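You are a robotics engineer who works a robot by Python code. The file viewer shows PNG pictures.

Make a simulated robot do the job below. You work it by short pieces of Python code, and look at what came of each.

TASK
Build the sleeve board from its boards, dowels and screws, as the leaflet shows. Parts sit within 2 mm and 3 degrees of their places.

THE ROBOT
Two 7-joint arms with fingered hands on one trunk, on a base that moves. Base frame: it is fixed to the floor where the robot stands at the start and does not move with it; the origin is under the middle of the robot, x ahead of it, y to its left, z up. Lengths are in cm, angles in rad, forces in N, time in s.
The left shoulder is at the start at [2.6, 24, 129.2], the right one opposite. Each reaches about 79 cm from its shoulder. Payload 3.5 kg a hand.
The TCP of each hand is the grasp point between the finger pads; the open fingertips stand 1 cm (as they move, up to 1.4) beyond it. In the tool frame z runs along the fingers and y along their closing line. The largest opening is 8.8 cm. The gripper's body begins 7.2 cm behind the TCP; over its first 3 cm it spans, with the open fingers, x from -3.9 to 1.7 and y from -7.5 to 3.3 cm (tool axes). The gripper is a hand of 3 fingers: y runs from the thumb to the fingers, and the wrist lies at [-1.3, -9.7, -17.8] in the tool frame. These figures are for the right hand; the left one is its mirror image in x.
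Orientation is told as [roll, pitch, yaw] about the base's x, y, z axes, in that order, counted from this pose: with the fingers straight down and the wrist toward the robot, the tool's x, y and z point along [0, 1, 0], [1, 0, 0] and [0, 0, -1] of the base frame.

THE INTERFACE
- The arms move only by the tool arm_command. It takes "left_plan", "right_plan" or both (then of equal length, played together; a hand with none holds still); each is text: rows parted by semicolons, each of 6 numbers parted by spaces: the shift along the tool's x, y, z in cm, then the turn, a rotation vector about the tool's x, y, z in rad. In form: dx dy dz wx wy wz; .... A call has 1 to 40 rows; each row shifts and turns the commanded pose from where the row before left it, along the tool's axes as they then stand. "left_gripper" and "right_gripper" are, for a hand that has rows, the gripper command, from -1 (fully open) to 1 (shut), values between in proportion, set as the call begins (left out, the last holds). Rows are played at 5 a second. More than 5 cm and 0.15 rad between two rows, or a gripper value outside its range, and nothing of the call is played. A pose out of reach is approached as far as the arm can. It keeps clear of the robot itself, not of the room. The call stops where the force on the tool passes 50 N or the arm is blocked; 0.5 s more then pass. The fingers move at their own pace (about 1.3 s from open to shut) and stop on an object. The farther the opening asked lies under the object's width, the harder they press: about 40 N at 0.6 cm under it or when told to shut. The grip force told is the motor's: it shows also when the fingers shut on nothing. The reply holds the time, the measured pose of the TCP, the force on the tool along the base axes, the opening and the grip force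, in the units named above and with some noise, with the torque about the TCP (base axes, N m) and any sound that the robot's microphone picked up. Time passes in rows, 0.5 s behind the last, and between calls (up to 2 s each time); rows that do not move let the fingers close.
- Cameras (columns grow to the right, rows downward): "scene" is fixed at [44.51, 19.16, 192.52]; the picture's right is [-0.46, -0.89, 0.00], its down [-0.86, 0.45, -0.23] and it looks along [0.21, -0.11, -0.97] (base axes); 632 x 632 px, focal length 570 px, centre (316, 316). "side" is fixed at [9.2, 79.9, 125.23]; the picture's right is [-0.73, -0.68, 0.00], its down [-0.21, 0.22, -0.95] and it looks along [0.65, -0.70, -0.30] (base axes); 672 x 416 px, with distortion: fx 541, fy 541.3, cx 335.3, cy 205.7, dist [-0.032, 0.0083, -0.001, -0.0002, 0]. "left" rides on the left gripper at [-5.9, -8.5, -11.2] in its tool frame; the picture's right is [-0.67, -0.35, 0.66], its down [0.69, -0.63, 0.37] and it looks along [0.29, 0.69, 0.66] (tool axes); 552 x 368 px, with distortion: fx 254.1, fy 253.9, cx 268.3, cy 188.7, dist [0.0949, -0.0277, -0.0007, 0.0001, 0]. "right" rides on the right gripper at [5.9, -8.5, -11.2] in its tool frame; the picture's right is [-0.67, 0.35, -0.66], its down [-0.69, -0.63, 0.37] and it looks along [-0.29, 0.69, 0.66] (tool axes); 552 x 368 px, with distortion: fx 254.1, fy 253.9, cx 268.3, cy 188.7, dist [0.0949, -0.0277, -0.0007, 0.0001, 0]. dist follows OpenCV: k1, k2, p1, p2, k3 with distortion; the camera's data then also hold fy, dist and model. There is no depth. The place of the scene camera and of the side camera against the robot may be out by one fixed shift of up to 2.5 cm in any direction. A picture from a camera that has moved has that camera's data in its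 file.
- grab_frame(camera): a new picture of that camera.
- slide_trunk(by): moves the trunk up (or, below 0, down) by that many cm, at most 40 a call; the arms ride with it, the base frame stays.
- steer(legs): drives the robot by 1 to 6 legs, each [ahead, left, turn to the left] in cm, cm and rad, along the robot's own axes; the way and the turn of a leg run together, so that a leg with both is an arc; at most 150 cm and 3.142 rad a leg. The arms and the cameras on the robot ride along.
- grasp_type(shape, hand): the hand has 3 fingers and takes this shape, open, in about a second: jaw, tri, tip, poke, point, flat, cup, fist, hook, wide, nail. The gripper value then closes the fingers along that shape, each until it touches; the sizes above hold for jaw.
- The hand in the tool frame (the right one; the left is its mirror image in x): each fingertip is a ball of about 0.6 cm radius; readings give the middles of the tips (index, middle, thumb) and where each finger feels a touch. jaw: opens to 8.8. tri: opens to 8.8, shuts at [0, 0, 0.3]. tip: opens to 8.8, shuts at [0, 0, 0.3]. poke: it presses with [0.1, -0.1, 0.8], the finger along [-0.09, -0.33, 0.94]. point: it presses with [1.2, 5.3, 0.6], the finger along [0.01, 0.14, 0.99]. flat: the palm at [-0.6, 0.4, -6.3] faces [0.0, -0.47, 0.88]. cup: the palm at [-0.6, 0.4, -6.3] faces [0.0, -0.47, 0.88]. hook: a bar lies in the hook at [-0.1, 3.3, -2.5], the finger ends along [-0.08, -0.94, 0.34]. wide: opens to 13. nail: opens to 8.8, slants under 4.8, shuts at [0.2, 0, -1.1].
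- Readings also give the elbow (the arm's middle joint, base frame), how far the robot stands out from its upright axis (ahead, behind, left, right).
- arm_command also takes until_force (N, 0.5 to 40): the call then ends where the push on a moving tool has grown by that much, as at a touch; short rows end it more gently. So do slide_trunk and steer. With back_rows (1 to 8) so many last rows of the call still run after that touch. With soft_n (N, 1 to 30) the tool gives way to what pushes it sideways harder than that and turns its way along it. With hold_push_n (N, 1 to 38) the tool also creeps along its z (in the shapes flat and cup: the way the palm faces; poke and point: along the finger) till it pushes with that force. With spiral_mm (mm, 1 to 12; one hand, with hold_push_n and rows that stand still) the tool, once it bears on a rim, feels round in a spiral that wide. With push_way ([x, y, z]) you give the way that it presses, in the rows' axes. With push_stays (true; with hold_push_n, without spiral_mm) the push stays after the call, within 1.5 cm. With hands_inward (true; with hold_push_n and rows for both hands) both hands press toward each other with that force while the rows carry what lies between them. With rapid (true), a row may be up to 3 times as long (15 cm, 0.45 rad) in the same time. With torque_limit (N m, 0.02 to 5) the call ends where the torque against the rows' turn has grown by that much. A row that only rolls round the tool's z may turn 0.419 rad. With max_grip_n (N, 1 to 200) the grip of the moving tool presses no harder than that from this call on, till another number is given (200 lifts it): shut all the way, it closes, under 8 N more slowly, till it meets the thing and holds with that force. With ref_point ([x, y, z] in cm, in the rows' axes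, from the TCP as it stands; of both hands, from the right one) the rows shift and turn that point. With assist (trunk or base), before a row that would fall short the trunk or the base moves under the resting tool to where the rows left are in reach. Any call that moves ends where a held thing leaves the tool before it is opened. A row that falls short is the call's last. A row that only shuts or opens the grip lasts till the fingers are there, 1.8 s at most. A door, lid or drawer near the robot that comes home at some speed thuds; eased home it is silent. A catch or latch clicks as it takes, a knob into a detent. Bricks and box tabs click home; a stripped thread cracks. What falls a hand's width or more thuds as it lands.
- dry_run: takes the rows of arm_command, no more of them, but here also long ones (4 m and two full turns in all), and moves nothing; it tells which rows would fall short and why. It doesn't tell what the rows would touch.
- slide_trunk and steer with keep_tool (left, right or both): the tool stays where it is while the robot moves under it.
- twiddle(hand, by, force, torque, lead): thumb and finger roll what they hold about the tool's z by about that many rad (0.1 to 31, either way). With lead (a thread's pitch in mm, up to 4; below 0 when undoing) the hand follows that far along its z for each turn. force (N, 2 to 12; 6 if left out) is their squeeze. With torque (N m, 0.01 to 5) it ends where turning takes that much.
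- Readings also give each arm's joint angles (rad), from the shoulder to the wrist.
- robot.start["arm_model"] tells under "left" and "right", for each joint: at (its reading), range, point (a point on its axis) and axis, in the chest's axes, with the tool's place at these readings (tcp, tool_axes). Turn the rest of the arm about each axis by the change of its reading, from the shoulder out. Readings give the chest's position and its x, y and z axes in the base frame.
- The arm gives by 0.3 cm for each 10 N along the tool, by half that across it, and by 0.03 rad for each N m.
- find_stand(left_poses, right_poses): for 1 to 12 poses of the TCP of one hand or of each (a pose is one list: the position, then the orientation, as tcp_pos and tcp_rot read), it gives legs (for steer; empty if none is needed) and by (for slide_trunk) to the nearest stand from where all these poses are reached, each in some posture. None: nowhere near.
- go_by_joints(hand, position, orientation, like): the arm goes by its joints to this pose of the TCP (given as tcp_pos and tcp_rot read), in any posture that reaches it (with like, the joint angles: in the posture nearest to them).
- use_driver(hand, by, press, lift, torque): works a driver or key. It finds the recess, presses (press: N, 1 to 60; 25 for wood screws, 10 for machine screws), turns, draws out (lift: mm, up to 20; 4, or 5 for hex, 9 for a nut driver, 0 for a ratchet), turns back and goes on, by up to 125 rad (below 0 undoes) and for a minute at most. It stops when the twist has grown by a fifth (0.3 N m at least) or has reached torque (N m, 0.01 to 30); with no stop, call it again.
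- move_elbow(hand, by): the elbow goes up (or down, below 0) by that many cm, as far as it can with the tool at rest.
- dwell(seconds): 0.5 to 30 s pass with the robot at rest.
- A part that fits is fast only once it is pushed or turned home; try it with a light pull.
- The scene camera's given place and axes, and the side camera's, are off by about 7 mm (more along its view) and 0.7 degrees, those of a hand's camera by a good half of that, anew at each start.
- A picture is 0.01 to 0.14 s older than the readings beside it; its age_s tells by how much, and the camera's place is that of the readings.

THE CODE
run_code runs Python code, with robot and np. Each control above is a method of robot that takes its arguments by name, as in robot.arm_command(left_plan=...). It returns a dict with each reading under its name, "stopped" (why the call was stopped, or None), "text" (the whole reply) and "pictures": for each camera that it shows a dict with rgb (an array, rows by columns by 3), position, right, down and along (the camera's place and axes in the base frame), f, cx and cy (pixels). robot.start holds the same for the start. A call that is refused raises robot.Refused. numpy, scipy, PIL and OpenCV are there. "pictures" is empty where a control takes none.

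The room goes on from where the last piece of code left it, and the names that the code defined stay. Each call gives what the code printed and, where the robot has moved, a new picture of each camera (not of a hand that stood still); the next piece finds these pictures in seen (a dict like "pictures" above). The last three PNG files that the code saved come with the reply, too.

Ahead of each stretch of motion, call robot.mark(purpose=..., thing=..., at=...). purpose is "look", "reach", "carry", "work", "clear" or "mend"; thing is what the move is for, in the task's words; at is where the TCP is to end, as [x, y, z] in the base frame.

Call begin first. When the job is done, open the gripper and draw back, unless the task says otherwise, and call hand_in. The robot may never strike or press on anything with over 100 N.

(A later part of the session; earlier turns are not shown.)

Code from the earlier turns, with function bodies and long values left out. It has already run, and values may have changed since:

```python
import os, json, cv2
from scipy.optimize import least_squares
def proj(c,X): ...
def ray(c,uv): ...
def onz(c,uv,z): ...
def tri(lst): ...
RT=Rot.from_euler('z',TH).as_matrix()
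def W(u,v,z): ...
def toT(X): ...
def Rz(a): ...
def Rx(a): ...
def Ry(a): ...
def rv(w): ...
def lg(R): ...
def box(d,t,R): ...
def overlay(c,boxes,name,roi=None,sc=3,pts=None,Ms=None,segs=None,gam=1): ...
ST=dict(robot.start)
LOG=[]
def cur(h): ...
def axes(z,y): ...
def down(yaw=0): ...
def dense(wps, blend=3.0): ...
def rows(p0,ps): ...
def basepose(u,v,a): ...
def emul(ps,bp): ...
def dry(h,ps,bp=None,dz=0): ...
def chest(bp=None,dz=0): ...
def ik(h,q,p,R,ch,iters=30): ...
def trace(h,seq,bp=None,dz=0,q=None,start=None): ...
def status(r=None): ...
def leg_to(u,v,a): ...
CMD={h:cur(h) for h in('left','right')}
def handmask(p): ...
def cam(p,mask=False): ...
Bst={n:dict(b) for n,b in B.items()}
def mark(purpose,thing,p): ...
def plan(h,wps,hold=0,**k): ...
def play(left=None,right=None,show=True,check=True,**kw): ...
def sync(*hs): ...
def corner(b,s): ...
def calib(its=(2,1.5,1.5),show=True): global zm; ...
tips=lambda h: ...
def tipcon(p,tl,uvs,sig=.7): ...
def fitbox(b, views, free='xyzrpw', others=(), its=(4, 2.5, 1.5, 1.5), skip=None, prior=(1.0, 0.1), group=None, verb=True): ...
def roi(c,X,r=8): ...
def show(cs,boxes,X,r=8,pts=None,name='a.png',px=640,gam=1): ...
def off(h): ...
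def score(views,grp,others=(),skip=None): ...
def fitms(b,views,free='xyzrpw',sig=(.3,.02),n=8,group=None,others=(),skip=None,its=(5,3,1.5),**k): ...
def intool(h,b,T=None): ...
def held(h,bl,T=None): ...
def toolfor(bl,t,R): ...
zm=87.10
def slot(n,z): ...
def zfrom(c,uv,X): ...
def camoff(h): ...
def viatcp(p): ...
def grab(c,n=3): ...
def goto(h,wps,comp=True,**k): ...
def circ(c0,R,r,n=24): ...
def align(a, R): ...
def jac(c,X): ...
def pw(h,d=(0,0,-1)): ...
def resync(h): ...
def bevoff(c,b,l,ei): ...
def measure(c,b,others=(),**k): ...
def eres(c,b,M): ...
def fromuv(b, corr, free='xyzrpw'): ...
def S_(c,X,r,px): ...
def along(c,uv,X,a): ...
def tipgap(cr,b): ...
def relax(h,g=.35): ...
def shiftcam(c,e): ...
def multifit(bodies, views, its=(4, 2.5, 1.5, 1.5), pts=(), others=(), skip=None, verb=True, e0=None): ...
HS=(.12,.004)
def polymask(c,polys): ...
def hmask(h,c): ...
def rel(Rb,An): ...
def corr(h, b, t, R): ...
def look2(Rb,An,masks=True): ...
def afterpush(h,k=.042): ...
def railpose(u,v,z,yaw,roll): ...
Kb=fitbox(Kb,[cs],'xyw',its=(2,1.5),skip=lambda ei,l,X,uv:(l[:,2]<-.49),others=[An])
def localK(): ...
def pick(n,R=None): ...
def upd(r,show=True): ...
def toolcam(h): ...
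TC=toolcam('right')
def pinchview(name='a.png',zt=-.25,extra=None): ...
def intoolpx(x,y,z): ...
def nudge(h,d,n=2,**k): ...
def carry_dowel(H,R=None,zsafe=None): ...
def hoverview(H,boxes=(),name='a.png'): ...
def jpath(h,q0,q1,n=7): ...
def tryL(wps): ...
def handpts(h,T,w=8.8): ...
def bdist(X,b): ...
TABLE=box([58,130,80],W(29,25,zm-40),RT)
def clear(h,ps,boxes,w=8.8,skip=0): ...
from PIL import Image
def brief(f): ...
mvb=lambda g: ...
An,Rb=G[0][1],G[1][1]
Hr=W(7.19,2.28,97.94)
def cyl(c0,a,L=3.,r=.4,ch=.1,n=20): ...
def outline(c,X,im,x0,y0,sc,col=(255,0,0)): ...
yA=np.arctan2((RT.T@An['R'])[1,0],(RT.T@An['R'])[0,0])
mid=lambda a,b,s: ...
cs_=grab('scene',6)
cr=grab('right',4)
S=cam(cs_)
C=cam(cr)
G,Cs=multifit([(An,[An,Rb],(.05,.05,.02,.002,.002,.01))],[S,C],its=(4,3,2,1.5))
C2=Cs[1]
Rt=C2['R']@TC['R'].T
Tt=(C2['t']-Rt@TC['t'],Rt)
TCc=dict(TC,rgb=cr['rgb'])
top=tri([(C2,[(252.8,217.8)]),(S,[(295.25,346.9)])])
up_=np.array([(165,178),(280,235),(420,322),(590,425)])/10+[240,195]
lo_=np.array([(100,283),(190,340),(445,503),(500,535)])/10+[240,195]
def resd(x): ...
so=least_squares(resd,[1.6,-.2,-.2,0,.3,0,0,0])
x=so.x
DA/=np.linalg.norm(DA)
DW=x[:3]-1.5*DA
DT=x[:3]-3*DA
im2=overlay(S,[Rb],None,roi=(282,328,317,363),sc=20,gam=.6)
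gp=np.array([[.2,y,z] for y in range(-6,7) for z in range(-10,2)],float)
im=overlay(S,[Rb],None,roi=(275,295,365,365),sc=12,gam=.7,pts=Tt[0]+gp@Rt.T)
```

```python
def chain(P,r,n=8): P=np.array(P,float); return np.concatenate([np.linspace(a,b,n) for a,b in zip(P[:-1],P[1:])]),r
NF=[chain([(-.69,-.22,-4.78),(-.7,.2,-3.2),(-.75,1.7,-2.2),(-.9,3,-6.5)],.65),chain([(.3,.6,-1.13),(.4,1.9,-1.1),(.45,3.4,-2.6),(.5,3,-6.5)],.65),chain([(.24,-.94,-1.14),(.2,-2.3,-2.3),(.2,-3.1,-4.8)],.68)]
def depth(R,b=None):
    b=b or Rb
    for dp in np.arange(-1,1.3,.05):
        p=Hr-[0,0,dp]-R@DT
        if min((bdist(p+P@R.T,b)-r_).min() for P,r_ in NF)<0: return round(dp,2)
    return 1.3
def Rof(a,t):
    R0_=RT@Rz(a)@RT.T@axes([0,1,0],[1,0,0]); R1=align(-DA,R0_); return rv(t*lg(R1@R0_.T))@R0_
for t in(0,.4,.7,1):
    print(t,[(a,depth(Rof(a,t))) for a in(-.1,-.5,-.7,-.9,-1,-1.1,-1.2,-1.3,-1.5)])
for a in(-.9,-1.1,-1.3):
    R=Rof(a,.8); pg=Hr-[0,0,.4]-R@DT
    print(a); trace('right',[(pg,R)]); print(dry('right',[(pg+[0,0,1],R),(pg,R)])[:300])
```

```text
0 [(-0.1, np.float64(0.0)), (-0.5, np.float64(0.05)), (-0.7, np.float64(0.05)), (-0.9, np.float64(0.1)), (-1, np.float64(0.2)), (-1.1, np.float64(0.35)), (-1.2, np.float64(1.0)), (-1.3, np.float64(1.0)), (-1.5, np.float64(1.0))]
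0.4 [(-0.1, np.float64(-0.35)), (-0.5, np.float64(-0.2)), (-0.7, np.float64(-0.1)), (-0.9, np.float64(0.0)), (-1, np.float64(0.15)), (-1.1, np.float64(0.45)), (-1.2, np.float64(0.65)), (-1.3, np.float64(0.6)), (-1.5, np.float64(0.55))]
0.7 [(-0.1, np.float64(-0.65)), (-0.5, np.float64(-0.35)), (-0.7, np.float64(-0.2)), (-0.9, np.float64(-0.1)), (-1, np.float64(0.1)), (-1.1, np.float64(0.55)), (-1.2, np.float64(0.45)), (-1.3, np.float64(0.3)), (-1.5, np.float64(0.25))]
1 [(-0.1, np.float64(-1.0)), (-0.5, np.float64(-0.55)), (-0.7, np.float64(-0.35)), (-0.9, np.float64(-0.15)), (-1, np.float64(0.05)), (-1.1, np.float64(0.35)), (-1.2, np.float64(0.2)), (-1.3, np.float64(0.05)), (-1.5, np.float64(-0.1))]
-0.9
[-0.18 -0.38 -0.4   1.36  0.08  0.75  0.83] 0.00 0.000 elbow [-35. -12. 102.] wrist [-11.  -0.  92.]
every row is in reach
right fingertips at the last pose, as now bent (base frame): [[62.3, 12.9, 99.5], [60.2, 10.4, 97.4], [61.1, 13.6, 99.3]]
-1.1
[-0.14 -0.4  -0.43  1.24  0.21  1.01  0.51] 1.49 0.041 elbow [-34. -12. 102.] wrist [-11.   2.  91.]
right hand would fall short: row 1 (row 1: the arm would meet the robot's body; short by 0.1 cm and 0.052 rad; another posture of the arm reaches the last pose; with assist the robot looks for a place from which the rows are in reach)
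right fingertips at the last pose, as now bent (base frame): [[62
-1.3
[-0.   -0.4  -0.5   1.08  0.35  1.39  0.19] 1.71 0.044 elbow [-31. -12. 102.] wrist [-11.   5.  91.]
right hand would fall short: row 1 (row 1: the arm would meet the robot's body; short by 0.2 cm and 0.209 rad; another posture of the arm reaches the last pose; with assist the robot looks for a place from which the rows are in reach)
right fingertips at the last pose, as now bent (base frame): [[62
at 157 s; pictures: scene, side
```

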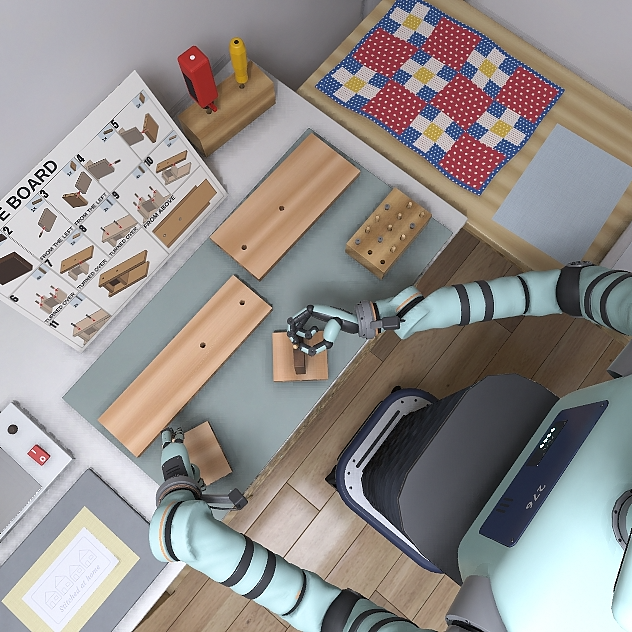

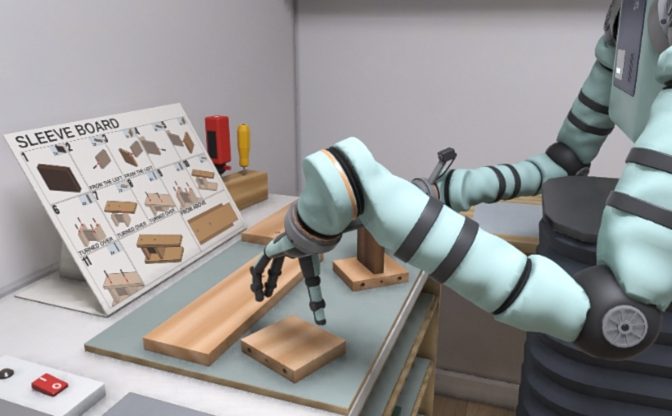

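```python
DTo=DW+1.5*DA
def Rflip(psi): return align(DA,RT@Rz(psi)@RT.T@axes([np.cos(.39),0,-np.sin(.39)],[0,1,0]))
DTs=DT; DT=DTo
q0=np.array(ST['right_joint angles']); print(q0)
for psi in(-1.2,-.9,-.6,-.3,0,.3):
    R=Rflip(psi); pg=Hr+[0,0,.6]-R@DTo
    print(psi,depth(R),'angle',np.linalg.norm(lg(R@CMD['right'][1].T)).round(2))
    q=trace('right',[(pg+[0,0,3],down(.8+psi/2)),(pg,R)]); print(dry('right',[(pg+[0,0,3],down(.8+psi/2)),(pg,R)])[:150])
```

```text
[ 0.232  0.41  -0.766  1.73   0.562 -0.042  1.496]
-1.2 0.6 angle 2.78
[ 0.88  0.33 -0.95  1.91  1.07 -2.08  1.81] 0.00 0.000 elbow [ -7. -28. 112.] wrist [ -2.  -1. 120.]
[ 1.01 -0.07 -1.39  1.33  1.08 -2.86  1.8 ] 0.00 0.000 elbow [ -8. -15. 112.] wrist [ -7.  13. 108.]
every row is in reach
right fingertips at the last pose, as now bent (base frame): [[62.0, 14.5, 100.0], [59.5, 16.2, 102.3], [61.0, 13.5, 100.1]]
-0.9 0.6 angle 2.8
[ 0.99  0.45 -1.06  1.92  1.1  -1.84  1.68] 0.00 0.000 elbow [ -5. -30. 115.] wrist [ -1.  -3. 120.]
[ 1.17  0.09 -1.62  1.6   0.97 -2.52  1.62] 0.00 0.000 elbow [ -5. -19. 116.] wrist [-10.   9. 108.]
every row is in reach
right fingertips at the last pose, as now bent (base frame): [[61.8, 14.5, 100.0], [58.8, 15.4, 102.3], [61.1, 13.3, 100.1]]
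-0.6 0.55 angle 2.84
[ 1.1   0.54 -1.16  1.92  1.12 -1.6   1.54] 0.00 0.000 elbow [ -4. -32. 119.] wrist [ -0.  -4. 120.]
[ 1.24  0.23 -1.74  1.81  0.68 -2.16  1.39] 0.00 0.000 elbow [ -3. -22. 118.] wrist [-11.   3. 108.]
every row is in reach
right fingertips at the last pose, as now bent (base frame): [[61.5, 14.4, 100.0], [58.4, 14.4, 102.3], [61.3, 13.0, 100.1]]
-0.3 0.55 angle 2.88
[ 1.21  0.61 -1.29  1.91  1.14 -1.35  1.39] 0.00 0.000 elbow [ -3. -33. 122.] wrist [  1.  -5. 120.]
[ 1.27  0.39 -1.82  1.95  0.35 -1.77  1.16] 0.00 0.000 elbow [ -2. -27. 120.] wrist [-10.  -2. 108.]
every row is in reach
right fingertips at the last pose, as now bent (base frame): [[61.3, 14.2, 100.0], [58.3, 13.3, 102.3], [61.5, 12.9, 100.1]]
0 0.45 angle 2.93
[ 1.36  0.66 -1.46  1.89  1.16 -1.08  1.24] 0.00 0.000 elbow [ -2. -33. 127.] wrist [  2.  -5. 120.]
[ 1.27  0.56 -1.85  2.02 -0.01 -1.31  0.95] 0.00 0.000 elbow [ -3. -32. 122.] wrist [ -8.  -7. 108.]
every row is in reach
right fingertips at the last pose, as now bent (base frame): [[61.2, 14.0, 100.0], [58.6, 12.3, 102.3], [61.7, 12.8, 100.1]]
0.3 0.45 angle 2.98
[ 1.57  0.67 -1.7   1.86  1.18 -0.75  1.11] 0.00 0.000 elbow [ -2. -32. 132.] wrist [  3.  -6. 120.]
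[ 1.22  0.71 -1.79  1.99 -0.37 -0.79  0.79] 0.00 0.000 elbow [ -4. -36. 122.] wrist [ -5. -11. 108.]
every row is in reach
right fingertips at the last pose, as now bent (base frame): [[61.1, 13.8, 100.0], [59.2, 11.3, 102.3], [62.0, 12.7, 100.1]]
at 157 s; pictures: scene, side
```

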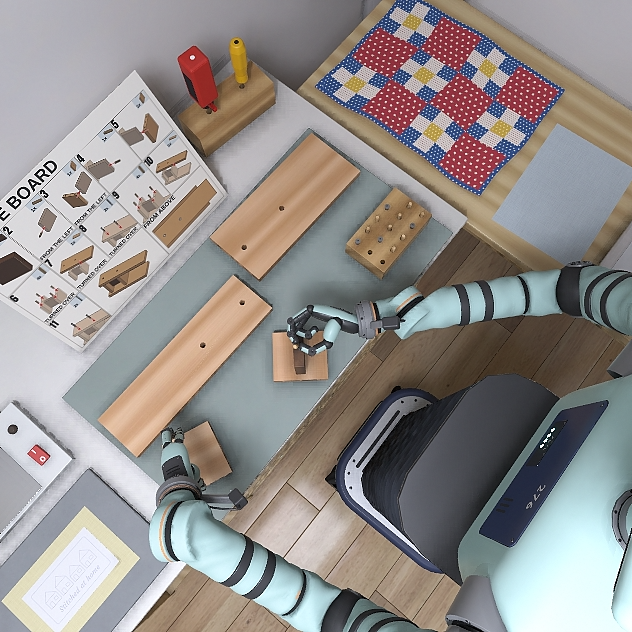

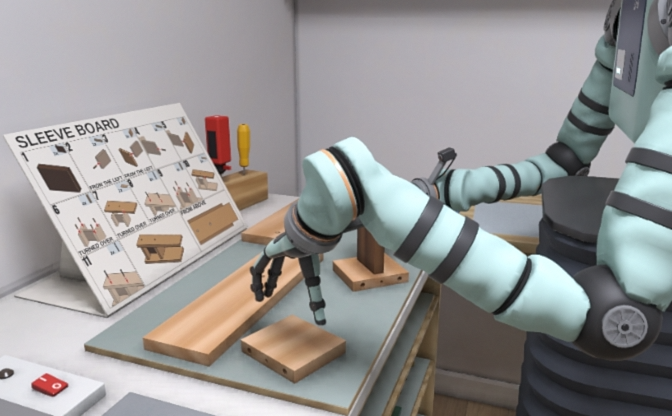

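```python
Rf=Rflip(-.5); pg=Hr+[0,0,.75]-Rf@DTo; p0,r0=CMD['right']
Rm=rv(.5*lg(Rf@r0.T))@r0; print(RT.T@Rm)
wps=[(p0+RT@[.3,-.3,1.2],mid(r0,Rm,.3)),(pg+RT@[.8,-.3,1.6],Rm),(pg+[0,0,.9],mid(Rm,Rf,.8)),(pg,Rf)]
ps=plan('right',wps,v=2,w=.135,blend=2); print(len(ps))
print([round(min((bdist(p+P@R.T,Rb)-r_).min() for P,r_ in NF),1) for p,R in ps])
clear('right',ps,{'rail':Rb,'A':An,'K':Kb,'tab':TABLE},w=.6,skip=9)
assert Rm[2,2]<-.5
mark('carry','dowel',pg-[0,0,1.2])
r=play(right=ps); print(ST['right_fingertips'],ST.get('right_touch'))
```

```text
[[-0.537  0.796  0.28 ]
 [ 0.825  0.425  0.373]
 [ 0.178  0.431 -0.885]]
24
[np.float64(0.7), np.float64(1.2), np.float64(1.9), np.float64(2.6), np.float64(3.1), np.float64(3.1), np.float64(3.2), np.float64(3.3), np.float64(3.3), np.float64(3.4), np.float64(3.4), np.float64(3.4), np.float64(3.3), np.float64(3.2), np.float64(3.1), np.float64(3.0), np.float64(2.9), np.float64(2.8), np.float64(2.6), np.float64(2.5), np.float64(2.2), np.float64(1.8), np.float64(1.4), np.float64(1.3)]
right {'rail': (2.3, 'row', 0, 'pt', 10), 'A': (8.6, 'row', 0, 'pt', 12), 'K': (7.8, 'row', 0, 'pt', 14), 'tab': (8.2, 'row', 0, 'pt', 13)}
STOPPED: stopped in row 13 (right hand): the held thing left the tool; the commanded pose is now the measured one
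L [ 9.734 27.906 93.95 ] dcmd [ 0.044 -0.055 -0.034] [-0.001 -0.001 -0.002] F [-0.5  0.2  0. ] M [ 0.03 -0.02  0.01] w 8.8 0.1
R [  8.45    2.036 101.5  ] dcmd [ 0.694 -0.109  1.658] [ 1.293  0.702 -0.198] F [-0.2  1.2 -0.4] M [-0.02 -0.02  0.03] w 0.0 5.0
  > right joints allow a turn about the tool's z of: [1.047, -3.665]
  > heard: thud
  > stopped in row 13 (right hand): the held thing left the tool; the commanded pose is now the measured one
[[0.39, 0.18, -1.04], [-0.69, -0.22, -4.78], [0.25, -0.54, -1.2]] None
at 160 s; pictures: scene, right, side
```

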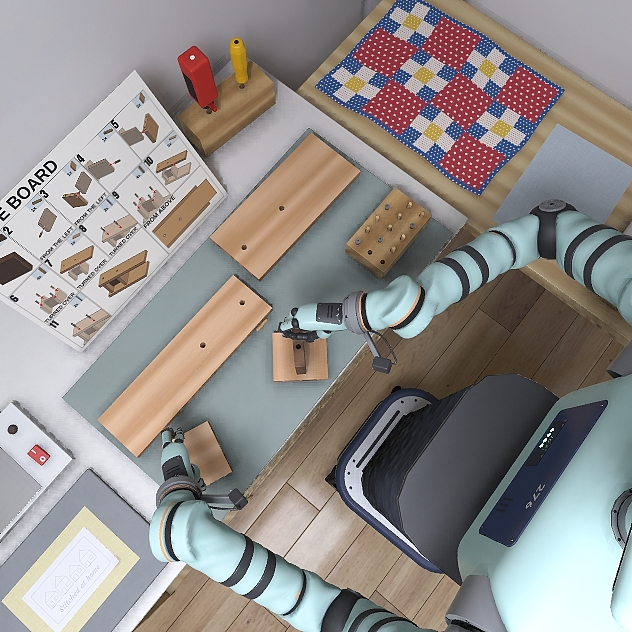

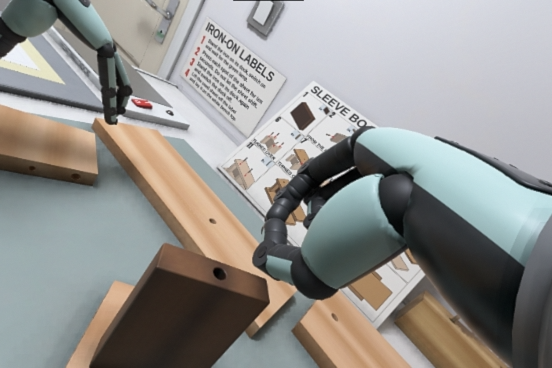

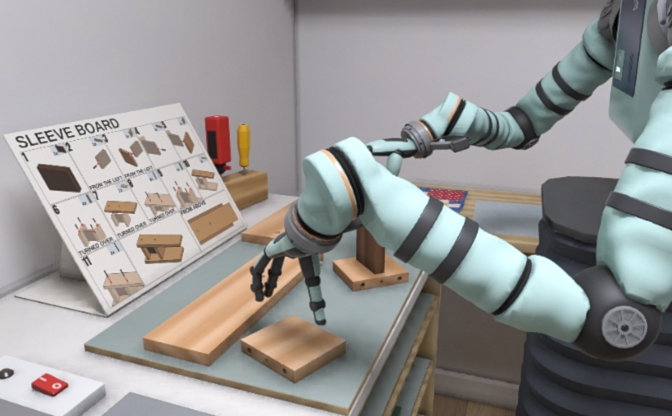

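```python
sync('right')
cs_=grab('scene',8); cr=grab('right',3); S=cam(cs_); C=cam(cr)
X=onz(S,[(261,325)],zm+.4)[0]; print(toT(X))
show([S,C,cam(grab('side',4))],[Bst['T']],X,4,name='a.png',gam=.8)
for l in LOG[-3:]: print(l['clock'],l['right_grip_width'],l['right_gripper_force'])
for l in LOG:
    if l.get('right_shape') in('tip','nail') : print(round(l['clock'],1),l['right_shape'],l['right_grip_width'],l['right_gripper_force'],l['right_fingertips'][0],l['right_fingertips'][2],l.get('right_touch'),np.round(toT(l['right_tcp_pos']),1),l.get('stopped'))
```

```text
[16.797  2.28  87.513]
152.5 0.24 4.3
157.0 0.17 4.5
159.9 0.0 5.0
36.2 tip 8.28 0.1 [-0.05, 4.94, 0.14] [-0.07, -4.95, 0.14] None [  5.9 -20.4  95.1] None
38.2 tip 1.74 0.0 [0.09, 1.32, 0.31] [0.01, -1.45, 0.19] None [  5.9 -20.4  95.1] None
40.2 tip 1.78 0.0 [0.03, 1.41, 0.41] [0.06, -1.51, 0.22] None [  6.2 -20.6  92.8] None
42.1 tip 0.48 11.7 [0.39, 0.76, 0.24] [-0.21, -0.71, 0.22] [[0.2, 0.41, 0.26], None, [-0.12, -0.29, 0.19]] [  6.1 -20.6  92.8] None
45.6 tip 0.45 7.6 [0.07, 0.76, 0.29] [-0.01, -0.7, 0.15] [[-0.03, 0.37, 0.29], None, [-0.01, -0.42, 0.32]] [  6.2 -20.7  95.4] None
48.2 tip 0.38 3.3 [0.11, 0.8, 0.41] [-0.05, -0.94, 0.17] [[-0.01, 0.42, 0.32], None, [-0.01, -0.36, 0.2]] [ 6.7 -8.  99.1] None
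48.7 tip 0.38 3.7 [0.11, 0.8, 0.41] [-0.05, -0.94, 0.17] [[-0.03, 0.36, 0.23], None, [-0.03, -0.34, 0.31]] [ 6.7 -8.  99.1] None
49.2 tip 0.38 3.7 [0.11, 0.8, 0.41] [-0.05, -0.94, 0.17] [[-0.04, 0.42, 0.36], None, [-0.01, -0.42, 0.35]] [ 6.7 -8.  99.1] None
51.0 tip 0.53 3.7 [0.08, 0.8, 0.18] [0.16, -0.85, 0.22] [[0.01, 0.37, 0.31], None, [0.02, -0.35, 0.37]] [ 6.7 -7.9 99. ] None
57.7 tip 0.43 5.6 [0.08, 0.8, 0.18] [0.1, -0.86, 0.28] [[0.04, 0.46, 0.29], None, [0.0, -0.46, 0.28]] [ 6.8 -7.9 98.5] stopped in row 7 (right hand): the force on the tool changed by as much as was asked; the commanded pose now lies on the row's line, as far along as the tool got
59.4 tip 0.0 10.2 [0.15, 0.39, 0.45] [0.19, -0.82, 0.24] [[-0.21, 0.19, 0.41], None, [0.07, -0.8, 0.64]] [ 6.5 -7.8 97.4] None
61.0 tip 1.54 0.0 [-0.03, 1.36, 0.45] [0.03, -1.59, 0.28] None [ 6.5 -7.8 97.4] None
62.3 tip 1.5 0.1 [-0.03, 1.36, 0.45] [0.0, -1.48, 0.27] None [  6.5  -8.2 100.2] None
63.3 tip 0.0 15.3 [0.23, 0.39, 0.42] [-0.02, -0.49, 0.08] None [  6.8  -8.  100. ] None
66.9 tip 0.0 8.9 [0.32, -0.6, 0.02] [-0.61, 0.41, -0.03] None [ 6.8 -7.8 97.4] None
69.0 tip 1.43 0.1 [0.0, 1.26, 0.34] [-0.01, -1.41, 0.3] None [  6.6  -8.3 102.3] None
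110.0 tip 8.25 0.0 [0.06, 5.01, 0.21] [0.09, -5.13, 0.07] None [  8.9 -22.5 101.3] None
115.9 tip 1.52 0.1 [0.03, 1.44, 0.45] [0.0, -1.47, 0.32] None [  9.2 -20.8  94.1] None
117.3 tip 1.52 0.1 [0.03, 1.44, 0.45] [0.0, -1.47, 0.32] None [  9.2 -20.7  94.1] None
118.3 tip 1.52 0.0 [0.03, 1.44, 0.45] [0.0, -1.47, 0.32] None [  9.1 -20.5  92.9] None
119.9 tip 0.3 3.1 [0.22, 0.33, 0.18] [0.12, -0.49, 0.11] None [  9.1 -20.4  92.9] None
123.3 tip 1.98 0.1 [-0.02, 1.53, 0.37] [-0.02, -1.66, 0.29] None [  8.9 -20.5  93. ] None
125.3 tip 1.93 0.0 [-0.02, 1.53, 0.37] [0.1, -1.72, 0.27] [None, None, [0.43, -1.92, 0.97]] [  8.9 -20.9  92.9] None
126.2 tip 2.08 0.0 [-0.02, 1.53, 0.37] [0.03, -1.7, 0.2] None [  8.9 -20.8  93. ] None
127.9 tip 0.35 7.6 [0.12, 0.8, 0.23] [0.02, -0.72, 0.23] [[0.02, 0.52, 0.27], None, [-0.09, -0.29, 0.18]] [  8.9 -20.8  93. ] None
134.1 tip 0.0 5.3 [0.08, 0.53, 0.46] [-0.01, -0.55, 0.28] None [  7.8   1.1 101.4] stopped in row 14 (right hand): the held thing left the tool; the commanded pose is now the measured one
136.4 tip 0.0 7.4 [0.04, 0.38, 0.42] [-0.15, -0.57, 0.29] None [  7.7   1.1 101.4] None
138.2 tip 2.68 0.1 [-0.05, 1.92, 0.26] [-0.06, -2.0, 0.2] None [10.4 -9.2 95.9] None
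139.1 nail 8.58 0.1 [-0.04, 4.88, 0.18] [0.04, -4.85, 0.16] None [10.4 -9.2 95.9] None
146.5 nail 1.82 0.0 [0.18, 1.5, -0.99] [0.3, -1.55, -1.13] None [10.4 -7.3 89.1] None
147.8 nail 1.82 0.0 [0.18, 1.5, -0.99] [0.3, -1.55, -1.13] None [10.4 -7.3 87.2] None
149.0 nail 1.85 0.0 [0.24, 1.56, -1.14] [0.3, -1.55, -1.13] [[0.46, 1.2, -0.52], None, [-0.11, -1.24, -0.52]] [10.4 -7.3 86.7] None
150.7 nail 0.36 5.0 [0.25, 0.54, -1.12] [0.16, -0.87, -1.2] [[0.39, 0.35, -0.85], None, [0.21, -0.48, -1.0]] [10.4 -7.3 86.7] None
152.5 nail 0.24 4.3 [0.33, 0.61, -1.05] [0.16, -0.87, -1.2] [[0.24, 0.19, -0.82], None, [0.24, -0.52, -0.89]] [10.3 -7.3 90. ] None
157.0 nail 0.17 4.5 [0.3, 0.59, -1.13] [0.24, -0.94, -1.14] [[0.12, 0.22, -0.6], None, [0.19, -0.63, -0.58]] [ 7.4  3.1 99.9] None
159.9 nail 0.0 5.0 [0.39, 0.18, -1.04] [0.25, -0.54, -1.2] None [  8.5   2.  101.5] stopped in row 13 (right hand): the held thing left the tool; the commanded pose is now the measured one
at 160 s; pictures: a.png
```

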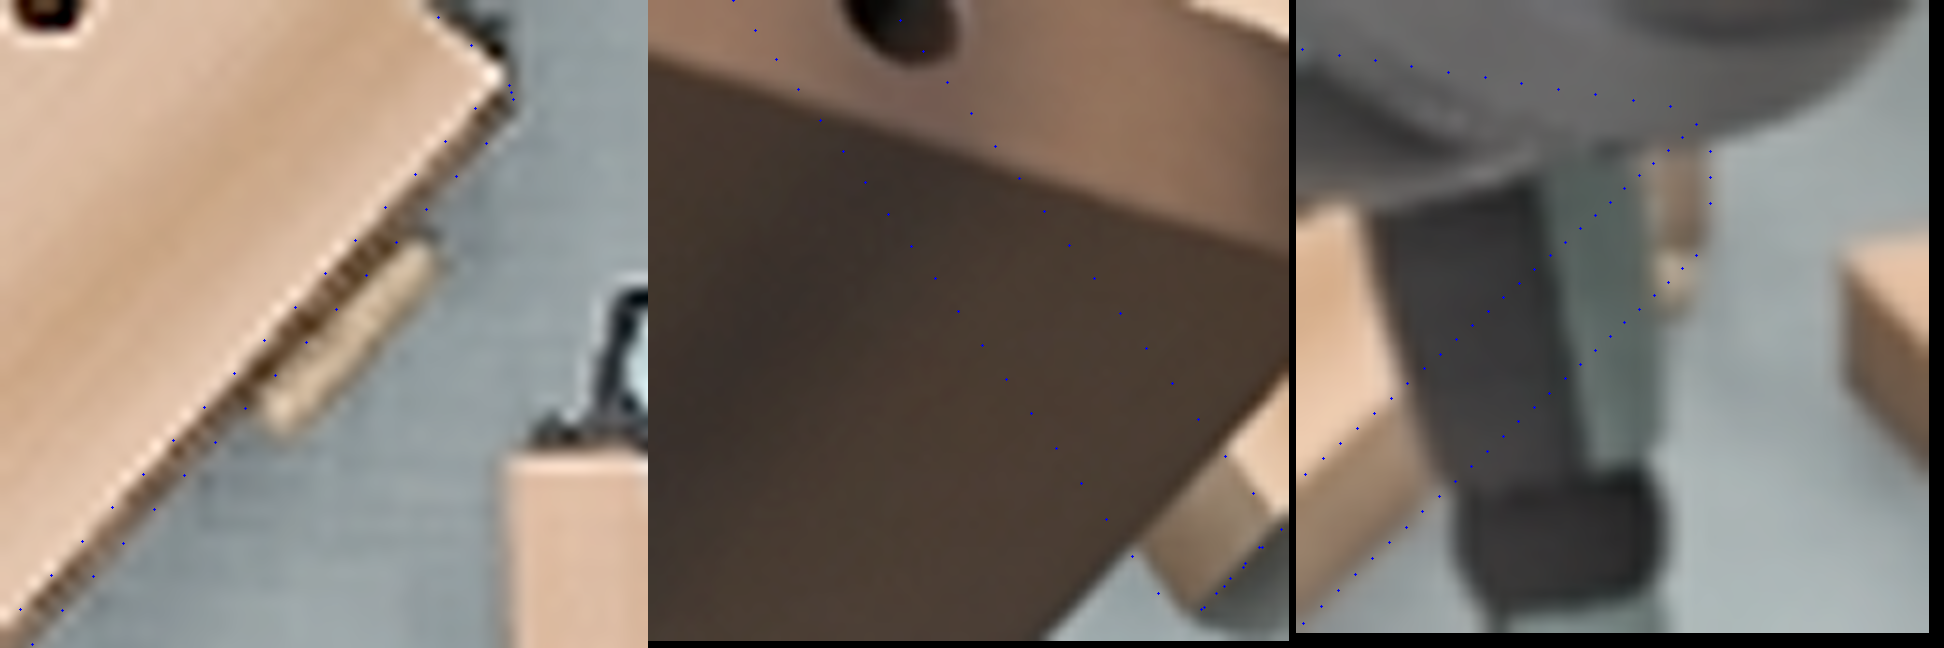

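```python
TB=Bst['T']; print(toT(TB['t']),TB['d'],RT.T@TB['R'])
# dowel ends in the scene picture
q=roi(S,X,4); sc=640/(q[2]-q[0]); e=np.array([(425,250),(277,425)])/sc+[int(q[0]),int(q[1])]
E=onz(S,e,zm+.45); print(toT(E),np.linalg.norm(E[1]-E[0])); print('in board',(E-TB['t'])@TB['R'])
for bp in[None,basepose(-34.9,-11,.012),basepose(-34.9,-6,.25)]:
  for tl in(0,.26):
    R=down(yA)@Ry(tl); w_=toT(Hr+R@[1.3,-9.7,-17.8])
    print(bp and toT(bp[0]).round(),tl,w_.round(),dry('left',[(W(9,20,104),down(0)),(Hr+[0,0,3],R),(Hr+[0,0,1],R)],bp).split('\n')[0][:200])
```

```text
[22.506 16.439 88.015] [10.001 36.     1.802] [[ 1.     0.029  0.   ]
 [-0.029  1.     0.   ]
 [ 0.     0.     1.   ]]
[[16.614  0.752 87.563]
 [16.598  3.611 87.563]] 2.8589550772472556
in board [[ -5.432 -15.853  -0.451]
 [ -5.532 -12.995  -0.451]]
None 0 [ -1.  -3. 116.] left hand would fall short: row 3 (row 3: the arm would meet the other arm; short by 0.8 cm and 0.0 rad; the last pose is in reach with the trunk moved by -5.0 cm; with assist the robot looks for a pl
None 0.26 [  2.  -7. 115.] left hand would fall short: row 3 (row 3: the arm would meet the other arm; short by 1.6 cm and 0.0 rad; the last pose is in reach with the trunk moved by -5.0 cm; with assist the robot looks for a pl
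[-35. -11.   0.] 0 [ -1.  -3. 116.] every row is in reach
[-35. -11.   0.] 0.26 [  2.  -7. 115.] every row is in reach
[-35.  -6.   0.] 0 [ -1.  -3. 116.] left hand would fall short: row 2, 3 (row 2: the arm would meet the robot's body; short by 4.2 cm and 0.157 rad; the last pose is in reach with the trunk moved by -5.0 cm; with assist the robot looks 
[-35.  -6.   0.] 0.26 [  2.  -7. 115.] left hand would fall short: row 2, 3 (row 2: the arm would meet the robot's body; short by 3.5 cm and 0.14 rad; the last pose is in reach with the trunk moved by -5.0 cm; with assist the robot looks f
at 160 s; pictures: scene, side
```

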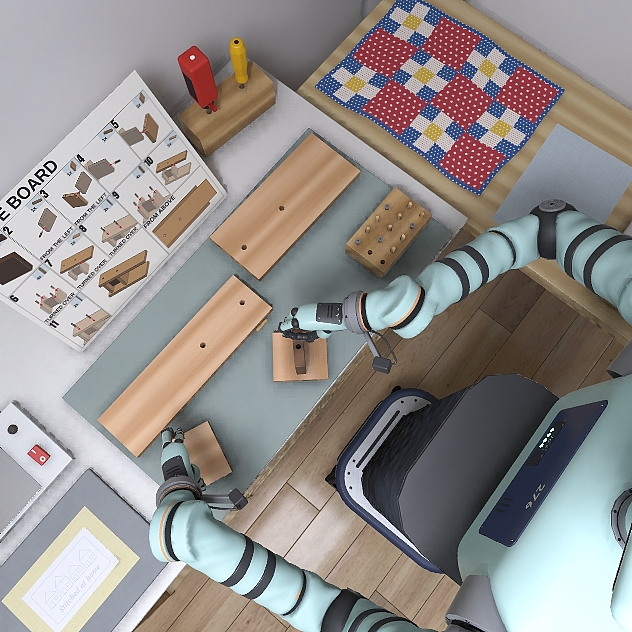

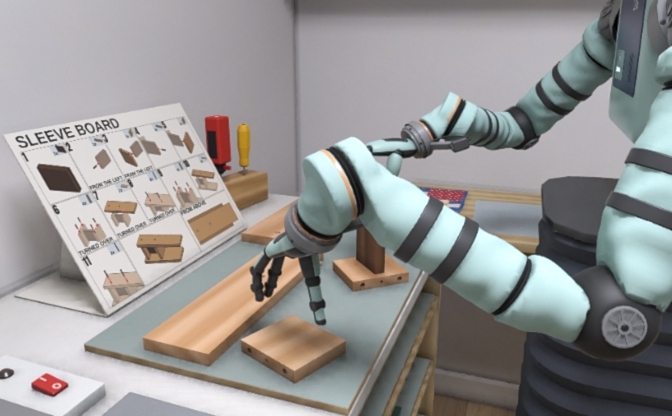

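```python
yR=np.arctan2(*(-(RT.T@Rb['R'])[[1,0],2])); print(yR)
Rg=down(yR); pg=np.r_[Hr[:2],96.3]+Rg@[.2,.1,0]
mark('mend','rail with post',pg)
upd(robot.grasp_type(shape='jaw',hand='right'),False)
r=play(right=plan('right',[(pg+[0,0,3.2],Rg),(pg,Rg)],v=2,blend=1.5),right_gripper=.05,max_grip_n=12,until_force=7)
assert not r['stopped']
r=play(right=[CMD['right']]*2,right_gripper=1,max_grip_n=12)
print(ST['right_fingertips'])
```

```text
0.737944436681932
L [ 9.754 27.952 93.92 ] dcmd [ 0.064 -0.009 -0.064] [-0.002 -0.001 -0.002] F [-0.  -0.1 -0.4] M [ 0.01 -0.01 -0.06] w 8.8 0.1
R [ 7.144  2.363 96.24 ] dcmd [ 0.015 -0.132 -0.06 ] [-0.003  0.001 -0.002] F [-0.2 -0.1  0.1] M [-0.04  0.02  0.  ] w 4.18 0.1
  > right joints allow a turn about the tool's z of: [1.396, -4.712]
L [ 9.763 27.948 93.92 ] dcmd [ 0.073 -0.013 -0.064] [-0.002 -0.001 -0.002] F [0.4 0.3 0.6] M [ 0.04 -0.01  0.03] w 8.8 0.1
R [ 7.172  2.351 96.26 ] dcmd [ 0.042 -0.144 -0.04 ] [-0.004  0.004 -0.004] F [-1.   0.3 -0.9] M [-0.   -0.01  0.01] w 1.49 12.8
  > right_touch: [[0.53, 0.79, 0.42], [-0.88, 0.79, 0.24], [0.03, -0.94, 0.18]]
  > right joints allow a turn about the tool's z of: [1.396, -4.712]
[[0.46, 1.1, 0.36], [-0.93, 1.06, 0.24], [0.0, -1.43, 0.24]]
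at 167 s; pictures: scene, right, side
```

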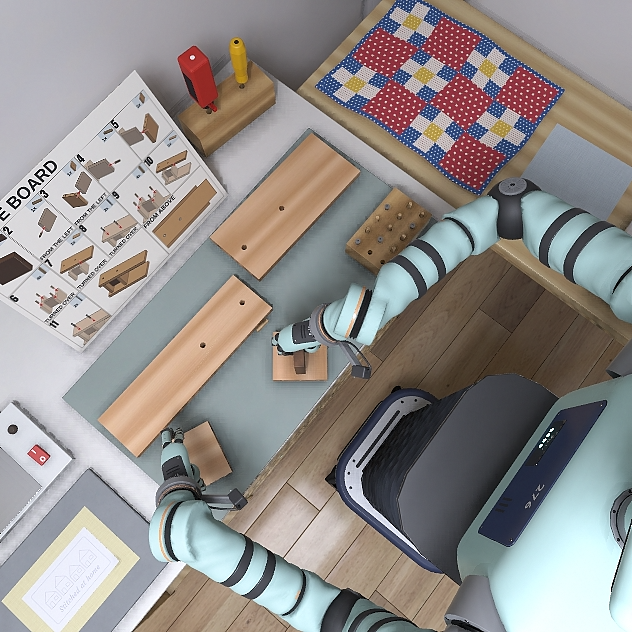

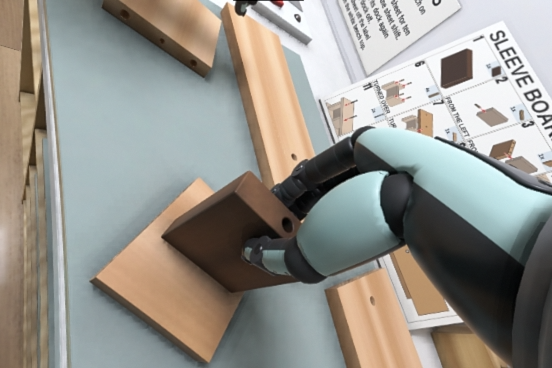

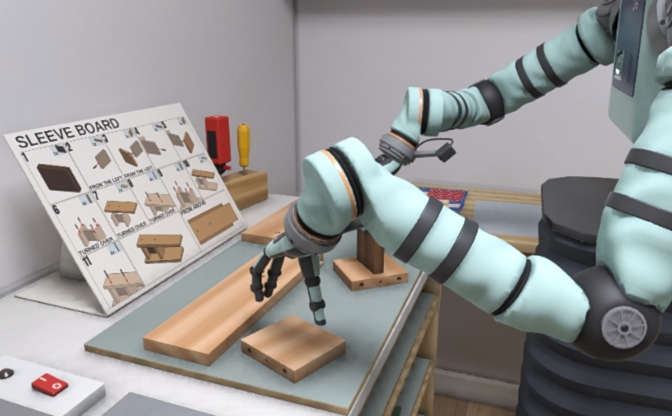

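```python
p0,r0=CMD['right']; M=Rz(-.03-yA); c1=W(7.5,1.2,0); c0=np.r_[An['t'][:2],0]
p1=c1+M@(p0-c0); r1=M@r0
mark('mend','rail with post',p1)
ps=plan('right',[(p0+[0,0,.8],mid(r0,r1,.1)),(p1+[0,0,.8],mid(r0,r1,.9)),(p1,r1)],v=.8,w=.12,blend=1.2)
r=play(right=ps,max_grip_n=16)
mvb=lambda g:box(g['d'],c1+M@(g['t']-c0),M@g['R']); An,Rb=mvb(An),mvb(Rb)
mark('clear','rail with post',p1+[0,0,4])
r=play(right=[CMD['right']]*2+plan('right',[(p1+[0,0,3.6],r1),(W(11,1.3,100.5),down(.35))],v=2.5,blend=1.2),right_gripper=.0,show=False)
upd(robot.grasp_type(shape='tip',hand='right'))
for l in LOG:
    if l.get('right_shape')=='tip' and l['right_grip_width']>1.9: print(l['right_grip_width'],l['right_fingertips'])
```

```text
L [ 9.74  27.969 93.92 ] dcmd [ 0.049  0.008 -0.064] [-0.002 -0.001 -0.002] F [ 0.3  0.5 -0.1] M [-0.03  0.01 -0.02] w 8.8 0.1
R [ 7.57   1.193 96.38 ] dcmd [-0.05 -0.23  0.08] [-0.008  0.002 -0.004] F [-1.1  0.2 -0.6] M [-0.03 -0.01 -0.01] w 1.22 16.0
  > right_touch: [[0.51, 0.81, 0.28], [-0.9, 0.76, 0.39], [0.0, -0.94, 0.19]]
  > right joints allow a turn about the tool's z of: [0.698, -5.411]
L [ 9.754 27.952 93.92 ] dcmd [ 0.064 -0.009 -0.064] [-0.002 -0.001 -0.002] F [-0.6  0.1  0.2] M [ 0.01  0.02 -0.03] w 8.8 0.0
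R [ 11.03    1.178 100.69 ] dcmd [ 0.03  -0.122  0.19 ] [-0.004  0.002  0.   ] F [-0.3 -0.1 -0.1] M [-0.04 -0.01  0.  ] w 7.63 0.1
8.28 [[-0.05, 4.94, 0.14], [-0.79, -0.33, -3.78], [-0.07, -4.95, 0.14]]
8.25 [[0.06, 5.01, 0.21], [-0.74, -0.25, -3.43], [0.09, -5.13, 0.07]]
1.98 [[-0.02, 1.53, 0.37], [-0.64, -0.25, -4.04], [-0.02, -1.66, 0.29]]
1.93 [[-0.02, 1.53, 0.37], [-0.64, -0.25, -4.04], [0.1, -1.72, 0.27]]
2.08 [[-0.02, 1.53, 0.37], [-0.64, -0.25, -4.04], [0.03, -1.7, 0.2]]
2.68 [[-0.05, 1.92, 0.26], [-0.72, -0.32, -3.97], [-0.06, -2.0, 0.2]]
7.63 [[0.0, 4.86, 0.22], [-0.78, -0.32, -3.48], [0.01, -4.88, 0.12]]
at 174 s; pictures: scene, right, side
```

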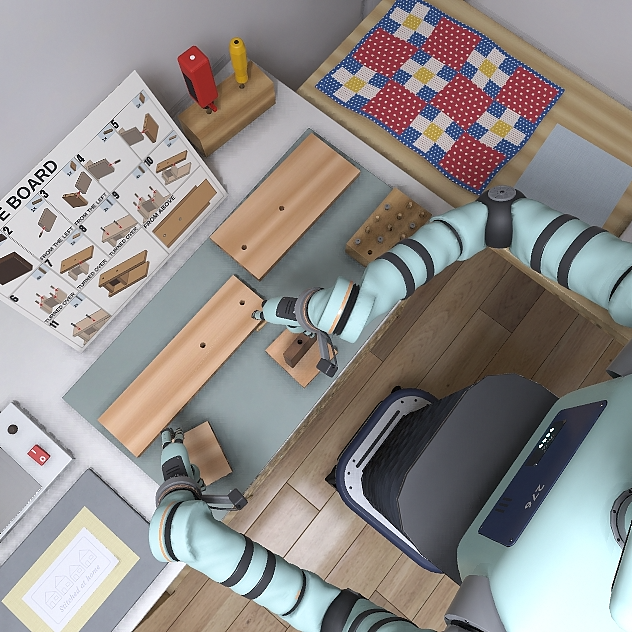

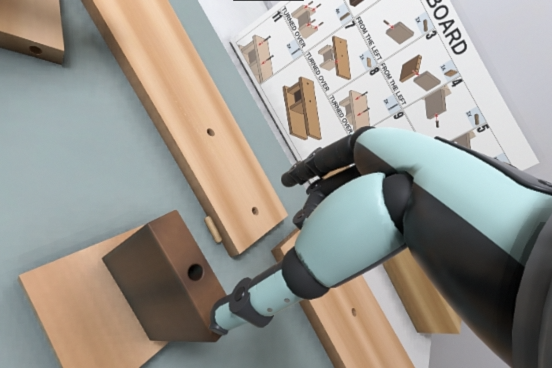

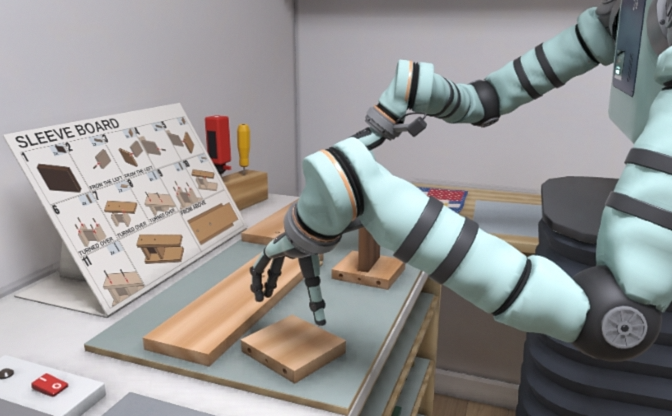

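```python
cs_=grab('scene',4); cd=grab('side',4); cr=grab('right',3); S=cam(cs_); D=cam(cd); C=cam(cr)
C['sig']=HS; C['mask']=hmask('right',C)|polymask(C,[[(205,300),(290,250),(320,290),(225,345)],[(275,160),(340,140),(330,230),(280,200)]])
DMASK=polymask(D,[[(300,150),(355,135),(390,190),(480,222),(560,280),(560,360),(490,315),(395,258),(350,240),(330,330),(245,305),(250,250),(290,200)]]); D['mask']=DMASK
S['mask']=polymask(S,[[(248,300),(300,285),(370,270),(370,345),(340,380),(315,378),(305,340),(255,325)]])
G,Cs=multifit([(An,[An,Rb],(.2,.2,.02,.002,.002,.03)),(TB,[TB],(.02,.02,.01,.001,.001,.001))],[S,D,C],its=(5,3,2,1.5))
An,Rb=G[0][1],G[0][2]; Hr=Rb['t']-Rb['R']@[4.5,0,0]; Hr[2]=97.93; print(toT(Hr),RT.T@An['R'])
im=overlay(Cs[2],[An,Rb,TB],'a.png',roi=(100,190,300,350),sc=5,pts=cyl(TB['t']+TB['R']@[-5.43,-14.42,-.5],TB['R'][:,1]))
Rpush=rv(RT@[0,-.1,0])@down(1.54)
IT=np.array([0,3.6,.2]); ip=TB['t']+TB['R']@[-5.72,-11.75,0]; ip[2]=zm+.8
pgp=ip-Rpush@IT
p0,r0=CMD['right']
ps=plan('right',[(W(15.5,1,97.5),mid(r0,Rpush,.65)),(pgp+[0,0,6],Rpush),(pgp+[0,0,2.2],Rpush)],v=3.5,blend=2)
clear('right',ps+[(pgp,Rpush)],{'rail':Rb,'A':An,'K':Kb},w=6); trace('right',[(pgp,Rpush)])
```

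```text
body 0 [ 7.49   1.446 87.989] moved [-0.01   0.246 -0.02  -0.     0.003  0.005]
 body 1 [22.494 16.442 88.024] moved [-0.012  0.003  0.009 -0.    -0.002  0.   ]
 view 0 [ 0.01   0.006 -0.04  -0.     0.    -0.   ] [(0, 0, 12, 0.35), (0, 1, 68, 0.17), (1, 0, 111, 0.03)]
 view 1 [ 0.027 -0.037 -0.012 -0.     0.     0.   ] [(0, 0, 90, 0.39), (0, 1, 35, 0.09), (1, 0, 184, 0.2)]
 view 2 [ 0.117  0.099 -0.116  0.001  0.001 -0.002] [(0, 0, 38, 0.4), (0, 1, 203, 0.07), (1, 0, 233, 0.1)]
[ 7.535  1.51  97.93 ] [[ 1.    -0.025 -0.004]
 [-0.025 -1.    -0.003]
 [-0.004  0.003 -1.   ]]
right {'rail': (1.0, 'row', 2, 'pt', 2), 'A': (2.5, 'row', 13, 'pt', 3), 'K': (11.7, 'row', 13, 'pt', 15)}
[ 1.    0.31 -1.1   0.96  1.79 -0.97 -0.75] 0.00 0.000 elbow [ -5. -26. 114.] wrist [ 16.  -8. 106.]
at 176 s; pictures: a.png
```

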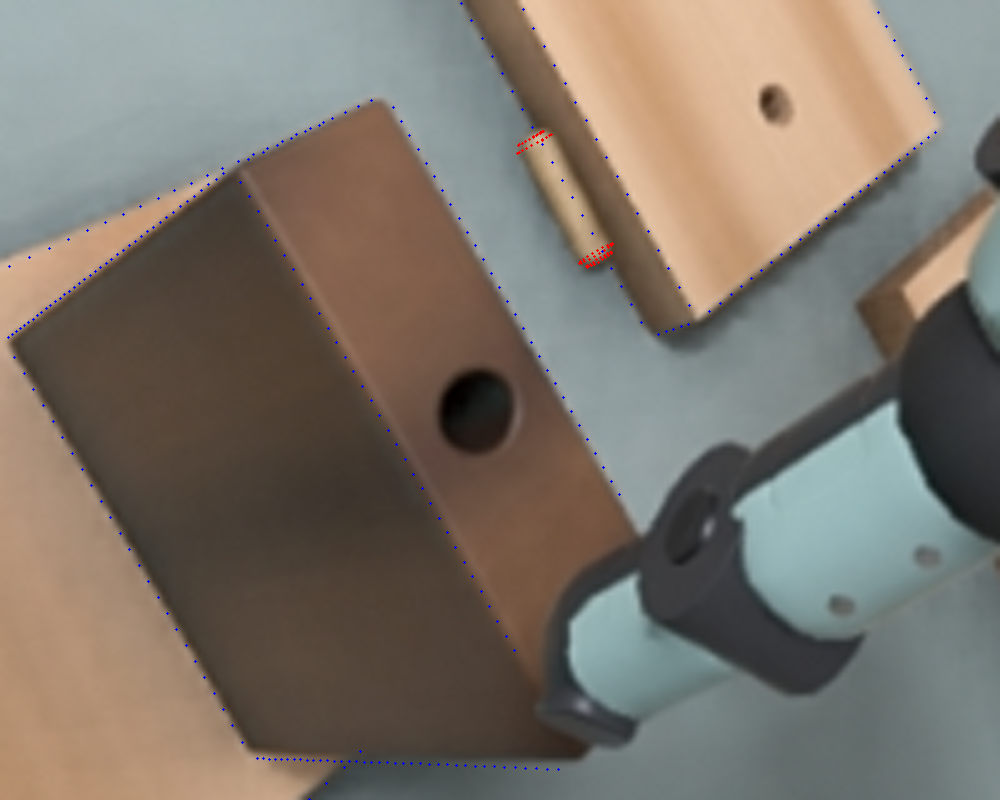

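```python
ps=plan('right',[(W(15.3,1,99.5),mid(r0,Rpush,.65)),(pgp+[0,0,7],Rpush),(pgp+[0,0,2.0],Rpush)],v=3.5,blend=2)
clear('right',ps,{'rail':Rb,'A':An},w=8)
mark('mend','dropped dowel',pgp)
r=play(right=ps,right_gripper=-.36); print(ST['right_fingertips'])
def truetcp(h,bodies,extra=(),its=(4,3,2,1.5),mask=None,n=3):
    c=cam(grab(h,n)); c['sig']=(.15,.004); c['mask']=hmask(h,c)
    if mask: c['mask']=c['mask']|polymask(c,mask)
    G,Cs=multifit([(b,[b],(.01,.01,.01,.0003,.0003,.0003)) for b in bodies],[c],its=its,others=extra)
    T=cur(h); c2=Cs[0]; M=c2['R']@c['R'].T; return (c2['t']+M@(T[0]-c['t']),M@T[1]),c2
Tt,C2=truetcp('right',[TB,Bst['F']],extra=[Rb,An])
print(((Tt[0]+Tt[1]@np.array(ST['right_fingertips'][0]))-TB['t'])@TB['R'])
overlay(C2,[TB,Bst['F'],An,Rb],'a.png',sc=2,pts=cyl(TB['t']+TB['R']@[-5.43,-14.42,-.5],TB['R'][:,1])); None
```

```text
right {'rail': (1.3, 'row', 2, 'pt', 2), 'A': (2.9, 'row', 12, 'pt', 0)}
L [ 9.741 27.947 93.93 ] dcmd [ 0.051 -0.015 -0.054] [-0.001 -0.001 -0.002] F [ 0.5 -0.1 -0.6] M [-0.    0.02 -0.02] w 8.8 0.0
R [16.534  1.088 90.06 ] dcmd [ 0.218 -0.175 -0.041] [-0.005  0.005 -0.001] F [-0.5  0.   0.6] M [ 0.04 -0.02  0.  ] w 5.88 0.0
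  > right joints allow a turn about the tool's z of: [2.094, -0.524]
[[-0.04, 3.51, 0.3], [-0.81, -0.32, -3.85], [-0.01, -3.61, 0.13]]
 body 0 [22.506 16.439 88.015] moved [-0.    -0.001  0.001 -0.     0.     0.   ]
 body 1 [ 28.521 -19.297  88.013] moved [-0.  0. -0. -0. -0.  0.]
 view 0 [ 0.062  0.15  -0.137  0.003  0.    -0.   ] [(0, 0, 214, 0.08)]
[ -5.389 -11.829   1.64 ]
at 179 s; pictures: scene, right, side, a.png
```

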